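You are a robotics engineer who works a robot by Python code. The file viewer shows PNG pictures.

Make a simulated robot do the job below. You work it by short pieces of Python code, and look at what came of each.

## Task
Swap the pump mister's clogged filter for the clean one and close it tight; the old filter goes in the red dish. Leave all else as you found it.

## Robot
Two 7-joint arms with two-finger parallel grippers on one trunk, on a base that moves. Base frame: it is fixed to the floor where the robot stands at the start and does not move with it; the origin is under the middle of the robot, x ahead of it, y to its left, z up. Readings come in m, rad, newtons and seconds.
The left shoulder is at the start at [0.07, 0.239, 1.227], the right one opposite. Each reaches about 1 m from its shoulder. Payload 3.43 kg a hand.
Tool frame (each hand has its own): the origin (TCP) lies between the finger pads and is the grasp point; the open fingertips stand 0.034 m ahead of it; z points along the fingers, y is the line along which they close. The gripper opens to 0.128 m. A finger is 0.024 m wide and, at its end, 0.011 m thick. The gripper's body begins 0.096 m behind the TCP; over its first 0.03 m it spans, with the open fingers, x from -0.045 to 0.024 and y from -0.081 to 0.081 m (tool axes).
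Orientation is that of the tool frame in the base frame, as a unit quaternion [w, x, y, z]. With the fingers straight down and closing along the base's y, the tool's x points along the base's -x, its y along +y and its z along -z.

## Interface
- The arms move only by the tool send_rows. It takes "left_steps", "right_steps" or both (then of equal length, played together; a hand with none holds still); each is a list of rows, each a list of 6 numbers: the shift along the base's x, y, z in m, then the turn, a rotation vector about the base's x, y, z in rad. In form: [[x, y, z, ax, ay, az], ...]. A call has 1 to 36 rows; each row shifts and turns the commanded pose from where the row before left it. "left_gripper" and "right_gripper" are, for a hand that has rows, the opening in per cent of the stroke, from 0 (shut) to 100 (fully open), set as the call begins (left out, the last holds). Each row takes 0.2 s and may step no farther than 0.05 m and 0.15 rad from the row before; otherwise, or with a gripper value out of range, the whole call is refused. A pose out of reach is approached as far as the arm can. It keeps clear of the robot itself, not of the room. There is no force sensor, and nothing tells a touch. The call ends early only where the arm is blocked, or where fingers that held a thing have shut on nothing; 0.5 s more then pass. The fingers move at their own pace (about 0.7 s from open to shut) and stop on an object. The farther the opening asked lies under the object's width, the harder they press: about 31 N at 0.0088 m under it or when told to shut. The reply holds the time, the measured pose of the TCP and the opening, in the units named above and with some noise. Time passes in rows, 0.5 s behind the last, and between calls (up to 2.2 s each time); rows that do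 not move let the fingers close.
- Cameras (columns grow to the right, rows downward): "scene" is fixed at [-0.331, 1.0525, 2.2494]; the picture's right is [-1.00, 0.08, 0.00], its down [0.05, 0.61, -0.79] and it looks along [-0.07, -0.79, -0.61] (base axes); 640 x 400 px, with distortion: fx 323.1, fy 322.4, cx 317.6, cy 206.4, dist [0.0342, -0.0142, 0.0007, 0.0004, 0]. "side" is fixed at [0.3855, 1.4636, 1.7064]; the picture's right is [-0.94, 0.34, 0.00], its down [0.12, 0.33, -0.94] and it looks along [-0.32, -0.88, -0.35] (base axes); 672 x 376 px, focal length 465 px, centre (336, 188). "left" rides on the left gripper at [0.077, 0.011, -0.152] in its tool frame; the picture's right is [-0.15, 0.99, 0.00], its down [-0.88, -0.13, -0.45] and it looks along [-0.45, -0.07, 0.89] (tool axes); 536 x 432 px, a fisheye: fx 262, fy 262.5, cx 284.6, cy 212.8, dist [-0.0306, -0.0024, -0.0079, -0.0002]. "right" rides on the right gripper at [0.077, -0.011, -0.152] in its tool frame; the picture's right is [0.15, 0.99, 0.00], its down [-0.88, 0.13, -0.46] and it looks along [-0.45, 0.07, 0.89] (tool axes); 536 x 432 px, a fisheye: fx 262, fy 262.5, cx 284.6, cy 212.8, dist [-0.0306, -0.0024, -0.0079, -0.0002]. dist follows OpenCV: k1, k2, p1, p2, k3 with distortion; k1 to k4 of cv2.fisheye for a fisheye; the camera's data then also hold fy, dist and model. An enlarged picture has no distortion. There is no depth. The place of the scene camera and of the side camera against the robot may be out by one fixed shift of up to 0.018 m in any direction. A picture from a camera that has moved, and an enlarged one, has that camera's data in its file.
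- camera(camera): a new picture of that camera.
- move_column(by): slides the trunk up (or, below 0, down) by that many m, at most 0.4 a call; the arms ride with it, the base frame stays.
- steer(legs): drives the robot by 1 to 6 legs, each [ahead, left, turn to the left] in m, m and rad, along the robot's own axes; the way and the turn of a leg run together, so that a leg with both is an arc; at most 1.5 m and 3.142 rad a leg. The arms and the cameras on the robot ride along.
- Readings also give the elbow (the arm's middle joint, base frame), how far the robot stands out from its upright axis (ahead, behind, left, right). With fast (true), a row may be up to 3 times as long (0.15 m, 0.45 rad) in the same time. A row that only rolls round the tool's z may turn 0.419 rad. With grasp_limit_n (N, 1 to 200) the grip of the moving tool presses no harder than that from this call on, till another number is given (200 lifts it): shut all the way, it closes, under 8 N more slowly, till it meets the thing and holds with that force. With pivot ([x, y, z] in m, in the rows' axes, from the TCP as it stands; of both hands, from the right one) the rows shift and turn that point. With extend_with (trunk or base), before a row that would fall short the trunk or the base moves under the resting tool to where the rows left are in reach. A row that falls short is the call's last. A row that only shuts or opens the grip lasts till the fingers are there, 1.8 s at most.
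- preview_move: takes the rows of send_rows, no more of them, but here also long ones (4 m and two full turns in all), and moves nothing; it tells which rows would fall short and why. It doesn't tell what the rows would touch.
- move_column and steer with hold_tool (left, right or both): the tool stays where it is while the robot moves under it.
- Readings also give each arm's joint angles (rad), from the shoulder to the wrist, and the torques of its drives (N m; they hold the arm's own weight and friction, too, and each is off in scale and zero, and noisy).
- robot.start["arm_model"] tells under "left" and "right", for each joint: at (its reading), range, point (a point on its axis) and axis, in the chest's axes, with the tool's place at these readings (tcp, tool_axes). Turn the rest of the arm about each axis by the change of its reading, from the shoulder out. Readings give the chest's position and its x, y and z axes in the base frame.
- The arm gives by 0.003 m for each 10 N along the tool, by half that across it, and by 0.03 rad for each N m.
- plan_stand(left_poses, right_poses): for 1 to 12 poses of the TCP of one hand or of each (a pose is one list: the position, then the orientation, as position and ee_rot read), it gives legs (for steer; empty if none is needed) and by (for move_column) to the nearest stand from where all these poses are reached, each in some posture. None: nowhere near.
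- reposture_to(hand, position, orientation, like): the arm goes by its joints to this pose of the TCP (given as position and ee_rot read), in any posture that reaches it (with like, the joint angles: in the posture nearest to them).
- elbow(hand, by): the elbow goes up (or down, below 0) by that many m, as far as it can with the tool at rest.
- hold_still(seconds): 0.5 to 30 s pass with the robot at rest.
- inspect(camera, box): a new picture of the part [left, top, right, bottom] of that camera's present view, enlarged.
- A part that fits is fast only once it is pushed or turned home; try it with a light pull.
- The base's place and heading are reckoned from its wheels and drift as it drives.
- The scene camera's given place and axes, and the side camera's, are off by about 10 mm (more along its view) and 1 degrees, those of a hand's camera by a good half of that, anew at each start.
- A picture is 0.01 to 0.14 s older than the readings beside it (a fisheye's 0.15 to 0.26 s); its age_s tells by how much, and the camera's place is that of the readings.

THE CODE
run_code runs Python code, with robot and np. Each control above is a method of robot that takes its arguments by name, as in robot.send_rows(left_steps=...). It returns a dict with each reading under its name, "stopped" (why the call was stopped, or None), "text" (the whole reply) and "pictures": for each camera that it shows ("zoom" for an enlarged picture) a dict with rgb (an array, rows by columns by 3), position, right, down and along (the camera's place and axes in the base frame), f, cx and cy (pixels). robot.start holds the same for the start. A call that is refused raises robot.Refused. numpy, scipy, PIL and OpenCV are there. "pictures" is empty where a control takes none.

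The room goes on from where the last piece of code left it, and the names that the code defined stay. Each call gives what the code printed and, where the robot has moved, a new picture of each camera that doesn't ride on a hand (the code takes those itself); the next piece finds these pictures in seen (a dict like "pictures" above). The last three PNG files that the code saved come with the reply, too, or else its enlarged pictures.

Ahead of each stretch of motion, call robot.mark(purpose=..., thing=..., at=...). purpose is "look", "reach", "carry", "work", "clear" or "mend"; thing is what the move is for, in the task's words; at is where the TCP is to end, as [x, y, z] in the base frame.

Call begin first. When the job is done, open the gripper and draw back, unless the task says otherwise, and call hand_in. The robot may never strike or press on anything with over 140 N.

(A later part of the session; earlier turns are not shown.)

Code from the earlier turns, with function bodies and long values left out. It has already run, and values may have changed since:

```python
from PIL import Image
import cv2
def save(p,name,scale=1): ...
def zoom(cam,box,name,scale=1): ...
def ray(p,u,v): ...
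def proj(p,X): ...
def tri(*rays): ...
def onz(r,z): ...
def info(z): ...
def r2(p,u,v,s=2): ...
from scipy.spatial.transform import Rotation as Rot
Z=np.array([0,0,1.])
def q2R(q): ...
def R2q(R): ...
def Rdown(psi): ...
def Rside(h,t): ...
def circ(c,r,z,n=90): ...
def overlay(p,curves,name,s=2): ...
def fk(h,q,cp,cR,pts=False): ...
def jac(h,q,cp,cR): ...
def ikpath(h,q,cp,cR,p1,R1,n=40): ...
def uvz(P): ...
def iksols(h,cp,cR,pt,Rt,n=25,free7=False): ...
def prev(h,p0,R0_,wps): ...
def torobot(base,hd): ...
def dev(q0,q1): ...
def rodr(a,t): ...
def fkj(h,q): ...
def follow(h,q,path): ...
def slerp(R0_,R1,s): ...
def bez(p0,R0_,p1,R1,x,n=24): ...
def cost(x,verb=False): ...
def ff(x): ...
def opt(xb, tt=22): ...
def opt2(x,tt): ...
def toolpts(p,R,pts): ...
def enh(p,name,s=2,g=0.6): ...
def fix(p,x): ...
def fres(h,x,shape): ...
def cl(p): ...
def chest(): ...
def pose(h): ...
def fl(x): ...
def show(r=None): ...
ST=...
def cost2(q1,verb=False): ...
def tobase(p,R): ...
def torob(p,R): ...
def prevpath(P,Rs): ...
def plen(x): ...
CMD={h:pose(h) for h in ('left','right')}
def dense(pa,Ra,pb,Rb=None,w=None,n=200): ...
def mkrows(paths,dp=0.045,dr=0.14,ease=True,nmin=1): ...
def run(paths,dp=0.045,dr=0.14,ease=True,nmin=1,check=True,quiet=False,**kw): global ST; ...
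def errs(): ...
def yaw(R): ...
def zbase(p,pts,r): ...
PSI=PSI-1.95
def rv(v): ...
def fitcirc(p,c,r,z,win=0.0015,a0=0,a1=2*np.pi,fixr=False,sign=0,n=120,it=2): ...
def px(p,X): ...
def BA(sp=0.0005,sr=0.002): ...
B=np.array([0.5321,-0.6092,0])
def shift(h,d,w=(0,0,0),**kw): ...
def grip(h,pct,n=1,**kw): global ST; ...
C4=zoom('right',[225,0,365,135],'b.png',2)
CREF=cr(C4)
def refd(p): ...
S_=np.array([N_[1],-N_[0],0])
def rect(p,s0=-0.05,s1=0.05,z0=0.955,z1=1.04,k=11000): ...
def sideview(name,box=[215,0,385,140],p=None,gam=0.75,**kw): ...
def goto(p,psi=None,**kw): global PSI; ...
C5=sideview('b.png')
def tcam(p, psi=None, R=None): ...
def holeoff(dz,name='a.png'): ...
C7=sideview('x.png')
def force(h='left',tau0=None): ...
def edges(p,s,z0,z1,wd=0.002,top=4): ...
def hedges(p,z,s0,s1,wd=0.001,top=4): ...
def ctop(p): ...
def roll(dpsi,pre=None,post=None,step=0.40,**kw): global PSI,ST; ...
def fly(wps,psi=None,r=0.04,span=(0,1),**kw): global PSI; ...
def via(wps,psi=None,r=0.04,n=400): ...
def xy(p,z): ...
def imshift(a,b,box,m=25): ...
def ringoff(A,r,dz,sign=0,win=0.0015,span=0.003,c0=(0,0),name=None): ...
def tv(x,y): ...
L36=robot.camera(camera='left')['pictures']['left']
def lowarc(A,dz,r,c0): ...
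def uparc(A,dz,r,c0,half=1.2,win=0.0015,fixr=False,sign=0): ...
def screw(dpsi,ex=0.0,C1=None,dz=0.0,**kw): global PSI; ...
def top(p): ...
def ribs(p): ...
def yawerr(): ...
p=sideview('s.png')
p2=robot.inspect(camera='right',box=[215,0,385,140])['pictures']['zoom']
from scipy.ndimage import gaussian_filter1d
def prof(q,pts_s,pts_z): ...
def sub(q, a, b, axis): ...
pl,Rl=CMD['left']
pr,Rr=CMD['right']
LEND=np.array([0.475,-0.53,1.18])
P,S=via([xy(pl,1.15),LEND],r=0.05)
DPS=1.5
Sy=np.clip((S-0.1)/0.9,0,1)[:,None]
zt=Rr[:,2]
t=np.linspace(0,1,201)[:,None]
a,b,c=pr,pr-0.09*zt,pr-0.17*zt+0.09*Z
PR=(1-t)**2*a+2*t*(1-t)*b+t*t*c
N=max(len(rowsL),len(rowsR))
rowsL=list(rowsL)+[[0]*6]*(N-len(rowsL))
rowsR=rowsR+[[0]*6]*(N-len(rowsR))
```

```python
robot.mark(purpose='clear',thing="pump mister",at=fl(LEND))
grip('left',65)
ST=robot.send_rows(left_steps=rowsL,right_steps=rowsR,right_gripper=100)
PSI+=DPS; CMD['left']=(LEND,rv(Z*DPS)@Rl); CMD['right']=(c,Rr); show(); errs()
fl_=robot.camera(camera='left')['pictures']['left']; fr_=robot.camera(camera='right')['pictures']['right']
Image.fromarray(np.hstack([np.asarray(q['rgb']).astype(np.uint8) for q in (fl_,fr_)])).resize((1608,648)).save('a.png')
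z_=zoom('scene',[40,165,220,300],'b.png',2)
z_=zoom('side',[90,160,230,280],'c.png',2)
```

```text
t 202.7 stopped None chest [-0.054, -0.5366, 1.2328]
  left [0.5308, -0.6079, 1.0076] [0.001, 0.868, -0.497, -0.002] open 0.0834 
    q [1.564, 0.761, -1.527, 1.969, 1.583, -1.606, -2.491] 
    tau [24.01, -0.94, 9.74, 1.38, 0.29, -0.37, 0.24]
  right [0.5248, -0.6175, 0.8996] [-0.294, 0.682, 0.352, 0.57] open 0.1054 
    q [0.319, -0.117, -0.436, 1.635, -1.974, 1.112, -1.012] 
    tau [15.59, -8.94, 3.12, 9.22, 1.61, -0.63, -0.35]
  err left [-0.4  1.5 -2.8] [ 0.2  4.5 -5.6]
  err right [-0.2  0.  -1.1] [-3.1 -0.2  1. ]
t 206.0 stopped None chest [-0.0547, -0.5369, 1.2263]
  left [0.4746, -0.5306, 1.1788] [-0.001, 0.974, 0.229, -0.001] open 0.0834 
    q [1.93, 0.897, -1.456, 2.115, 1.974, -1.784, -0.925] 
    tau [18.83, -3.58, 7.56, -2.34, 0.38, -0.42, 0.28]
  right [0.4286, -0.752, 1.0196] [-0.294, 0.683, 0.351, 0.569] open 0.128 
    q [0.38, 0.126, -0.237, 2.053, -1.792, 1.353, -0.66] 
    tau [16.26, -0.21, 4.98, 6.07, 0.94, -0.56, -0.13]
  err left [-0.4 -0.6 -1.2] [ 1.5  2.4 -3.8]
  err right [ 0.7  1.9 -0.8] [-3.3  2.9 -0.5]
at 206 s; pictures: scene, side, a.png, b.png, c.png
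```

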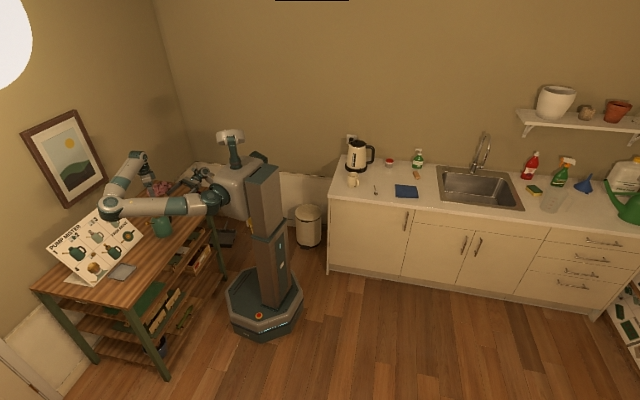

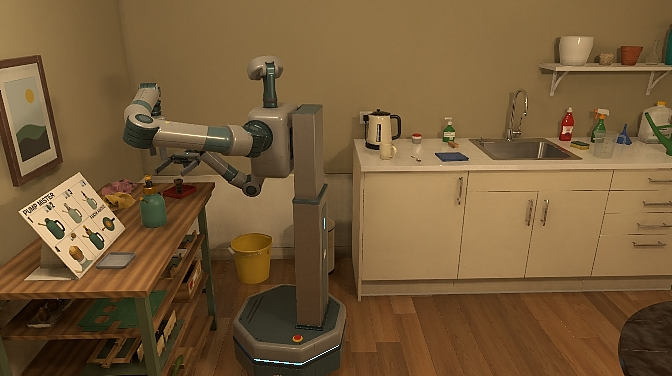

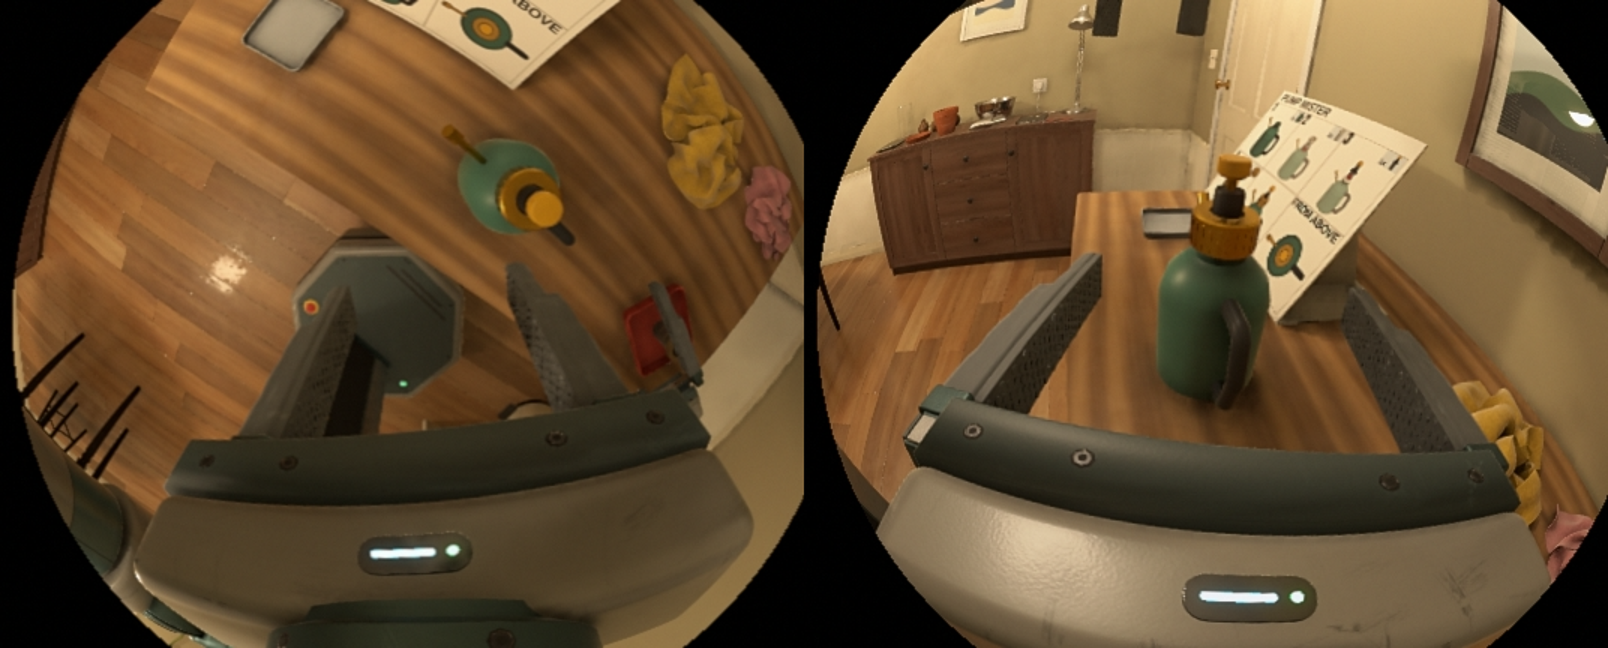

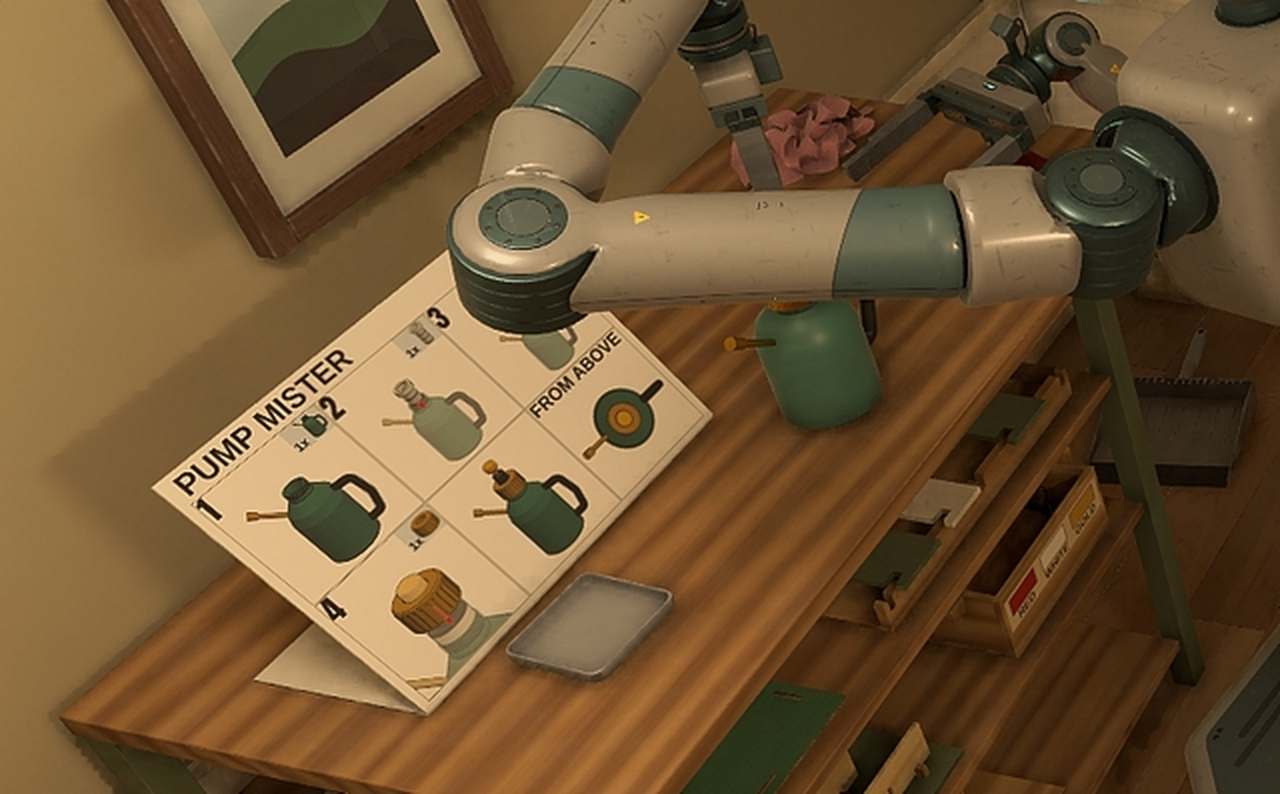

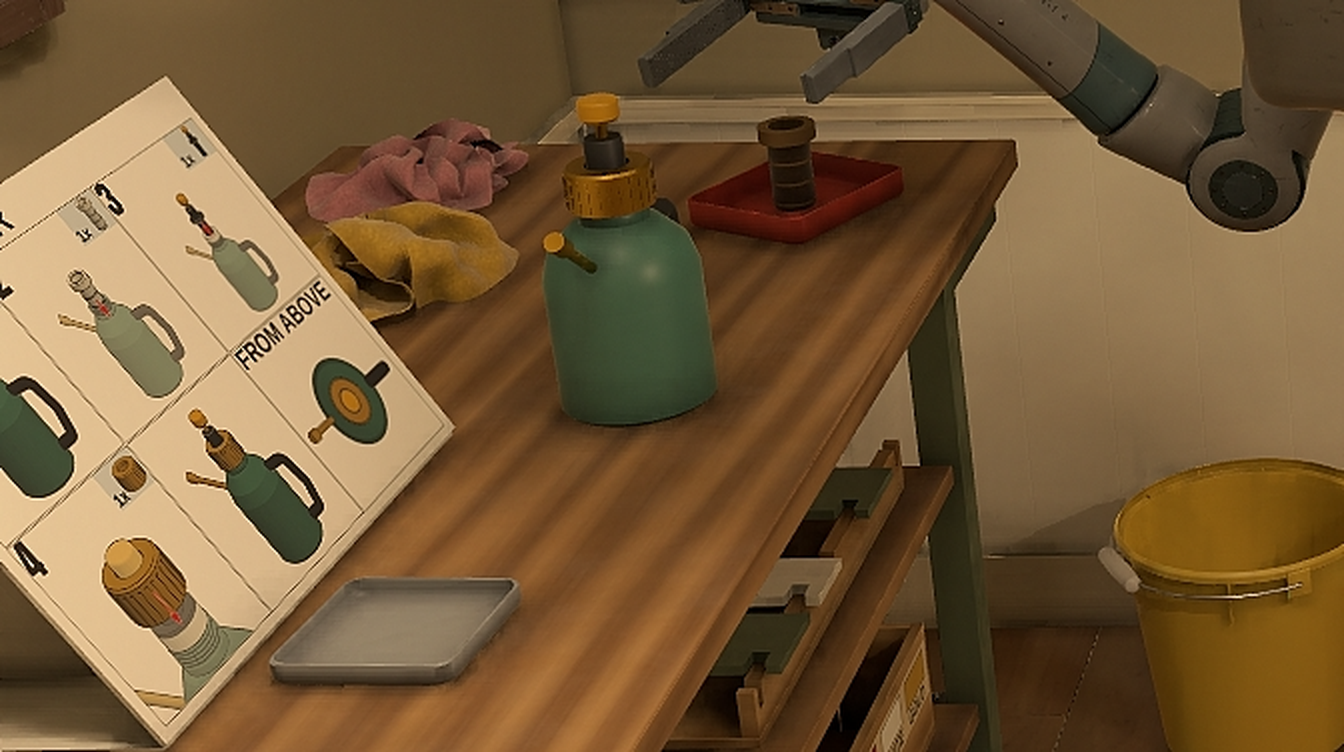

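```python
s0=robot.start['pictures']
def crop(q,b,k): return np.asarray(Image.fromarray(np.asarray(q['rgb']).astype(np.uint8)).crop(b).resize(((b[2]-b[0])*k,(b[3]-b[1])*k),Image.LANCZOS))
Image.fromarray(np.hstack([crop(s0['side'],(0,150,280,376),3),crop(seen['side'],(0,150,280,376),3)])).save('a.png')
Image.fromarray(np.hstack([crop(s0['scene'],(20,160,330,390),3),crop(seen['scene'],(20,160,330,390),3)])).save('b.png')
z_=zoom('right',[225,90,345,200],'c.png',2)
```

```text
at 206 s; pictures: a.png, b.png, c.png
```

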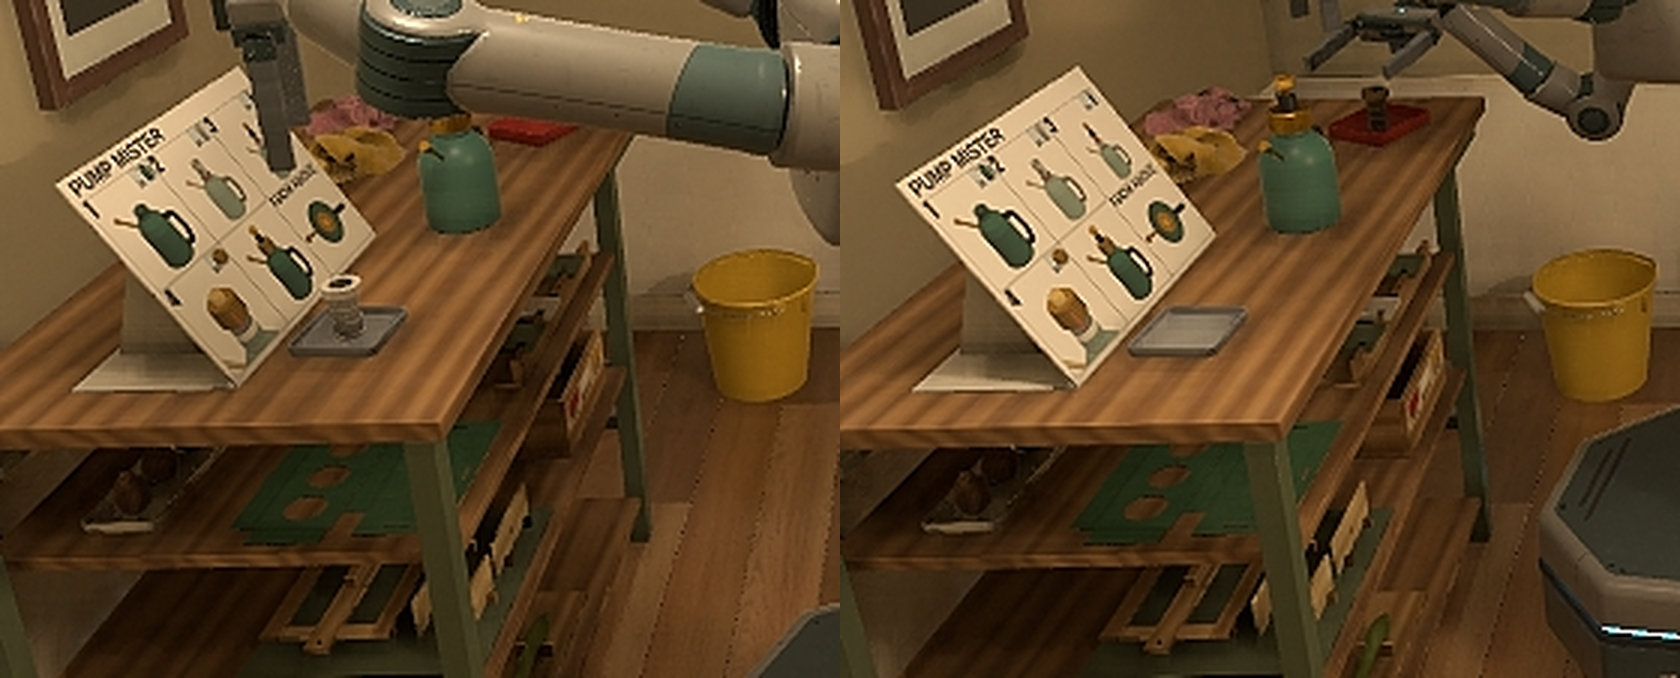

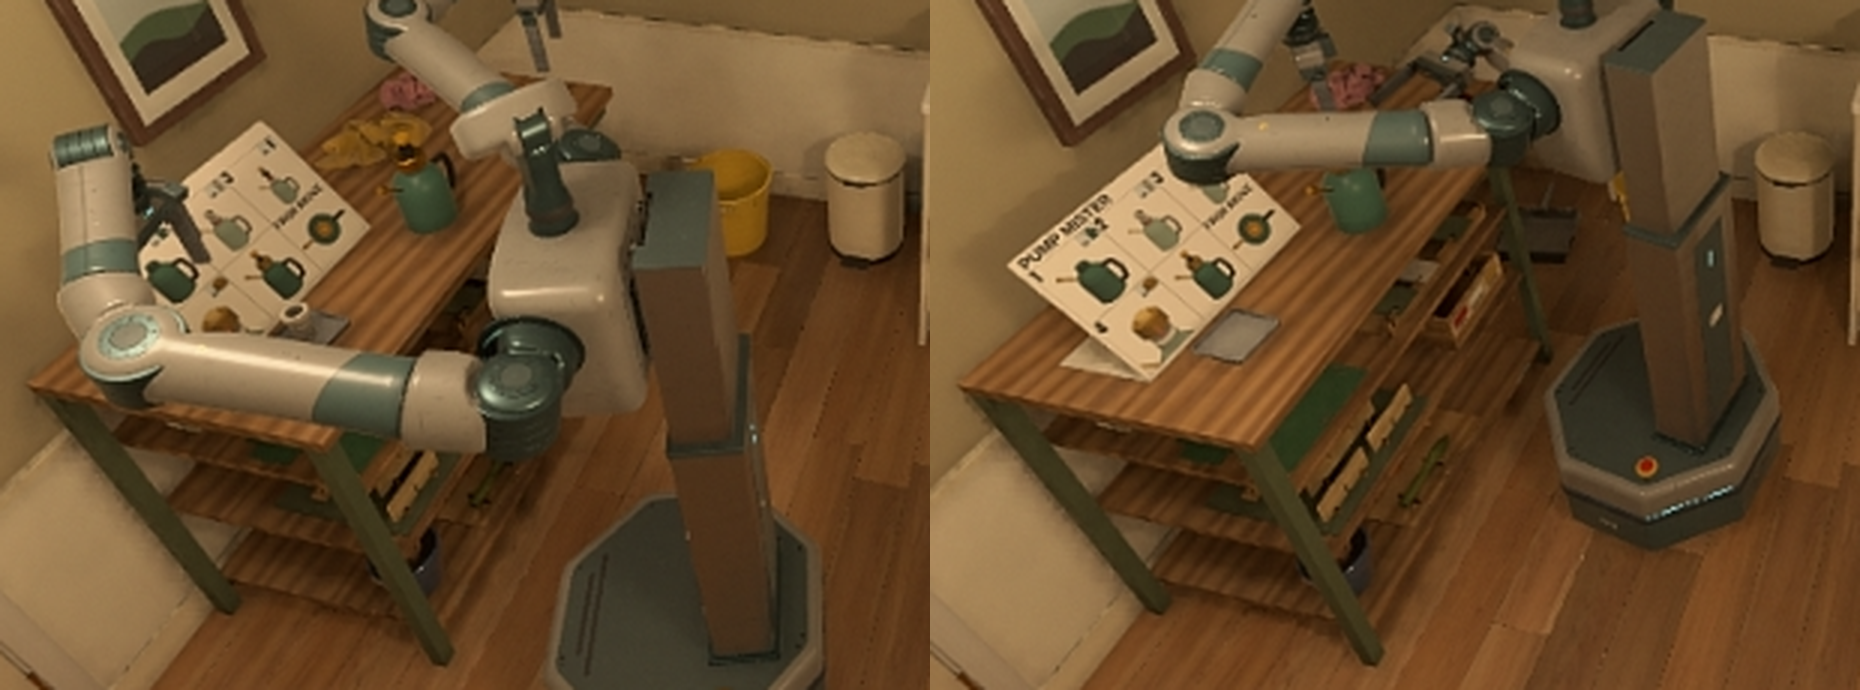

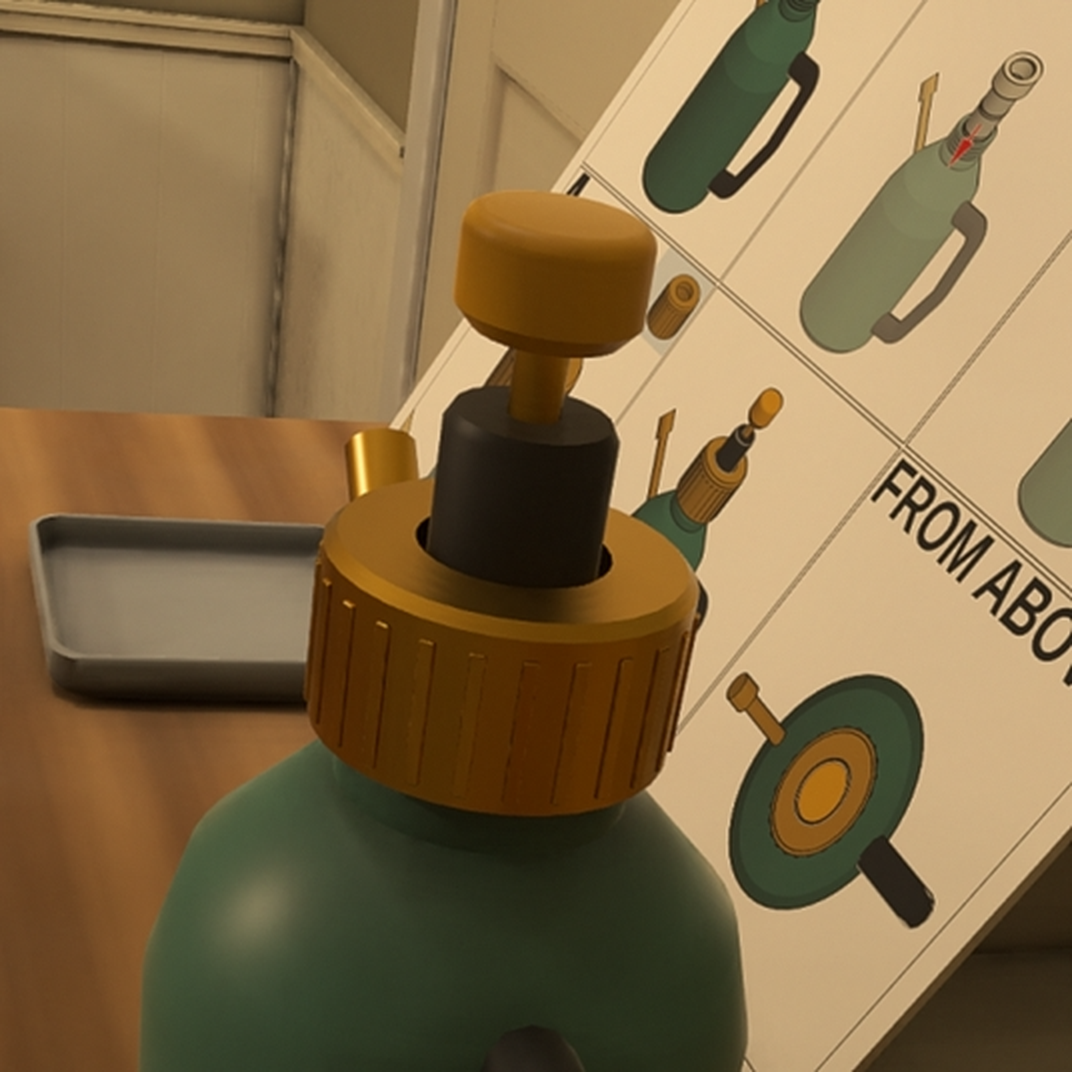

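Request:
hand_in()

```text
Handed in.
```

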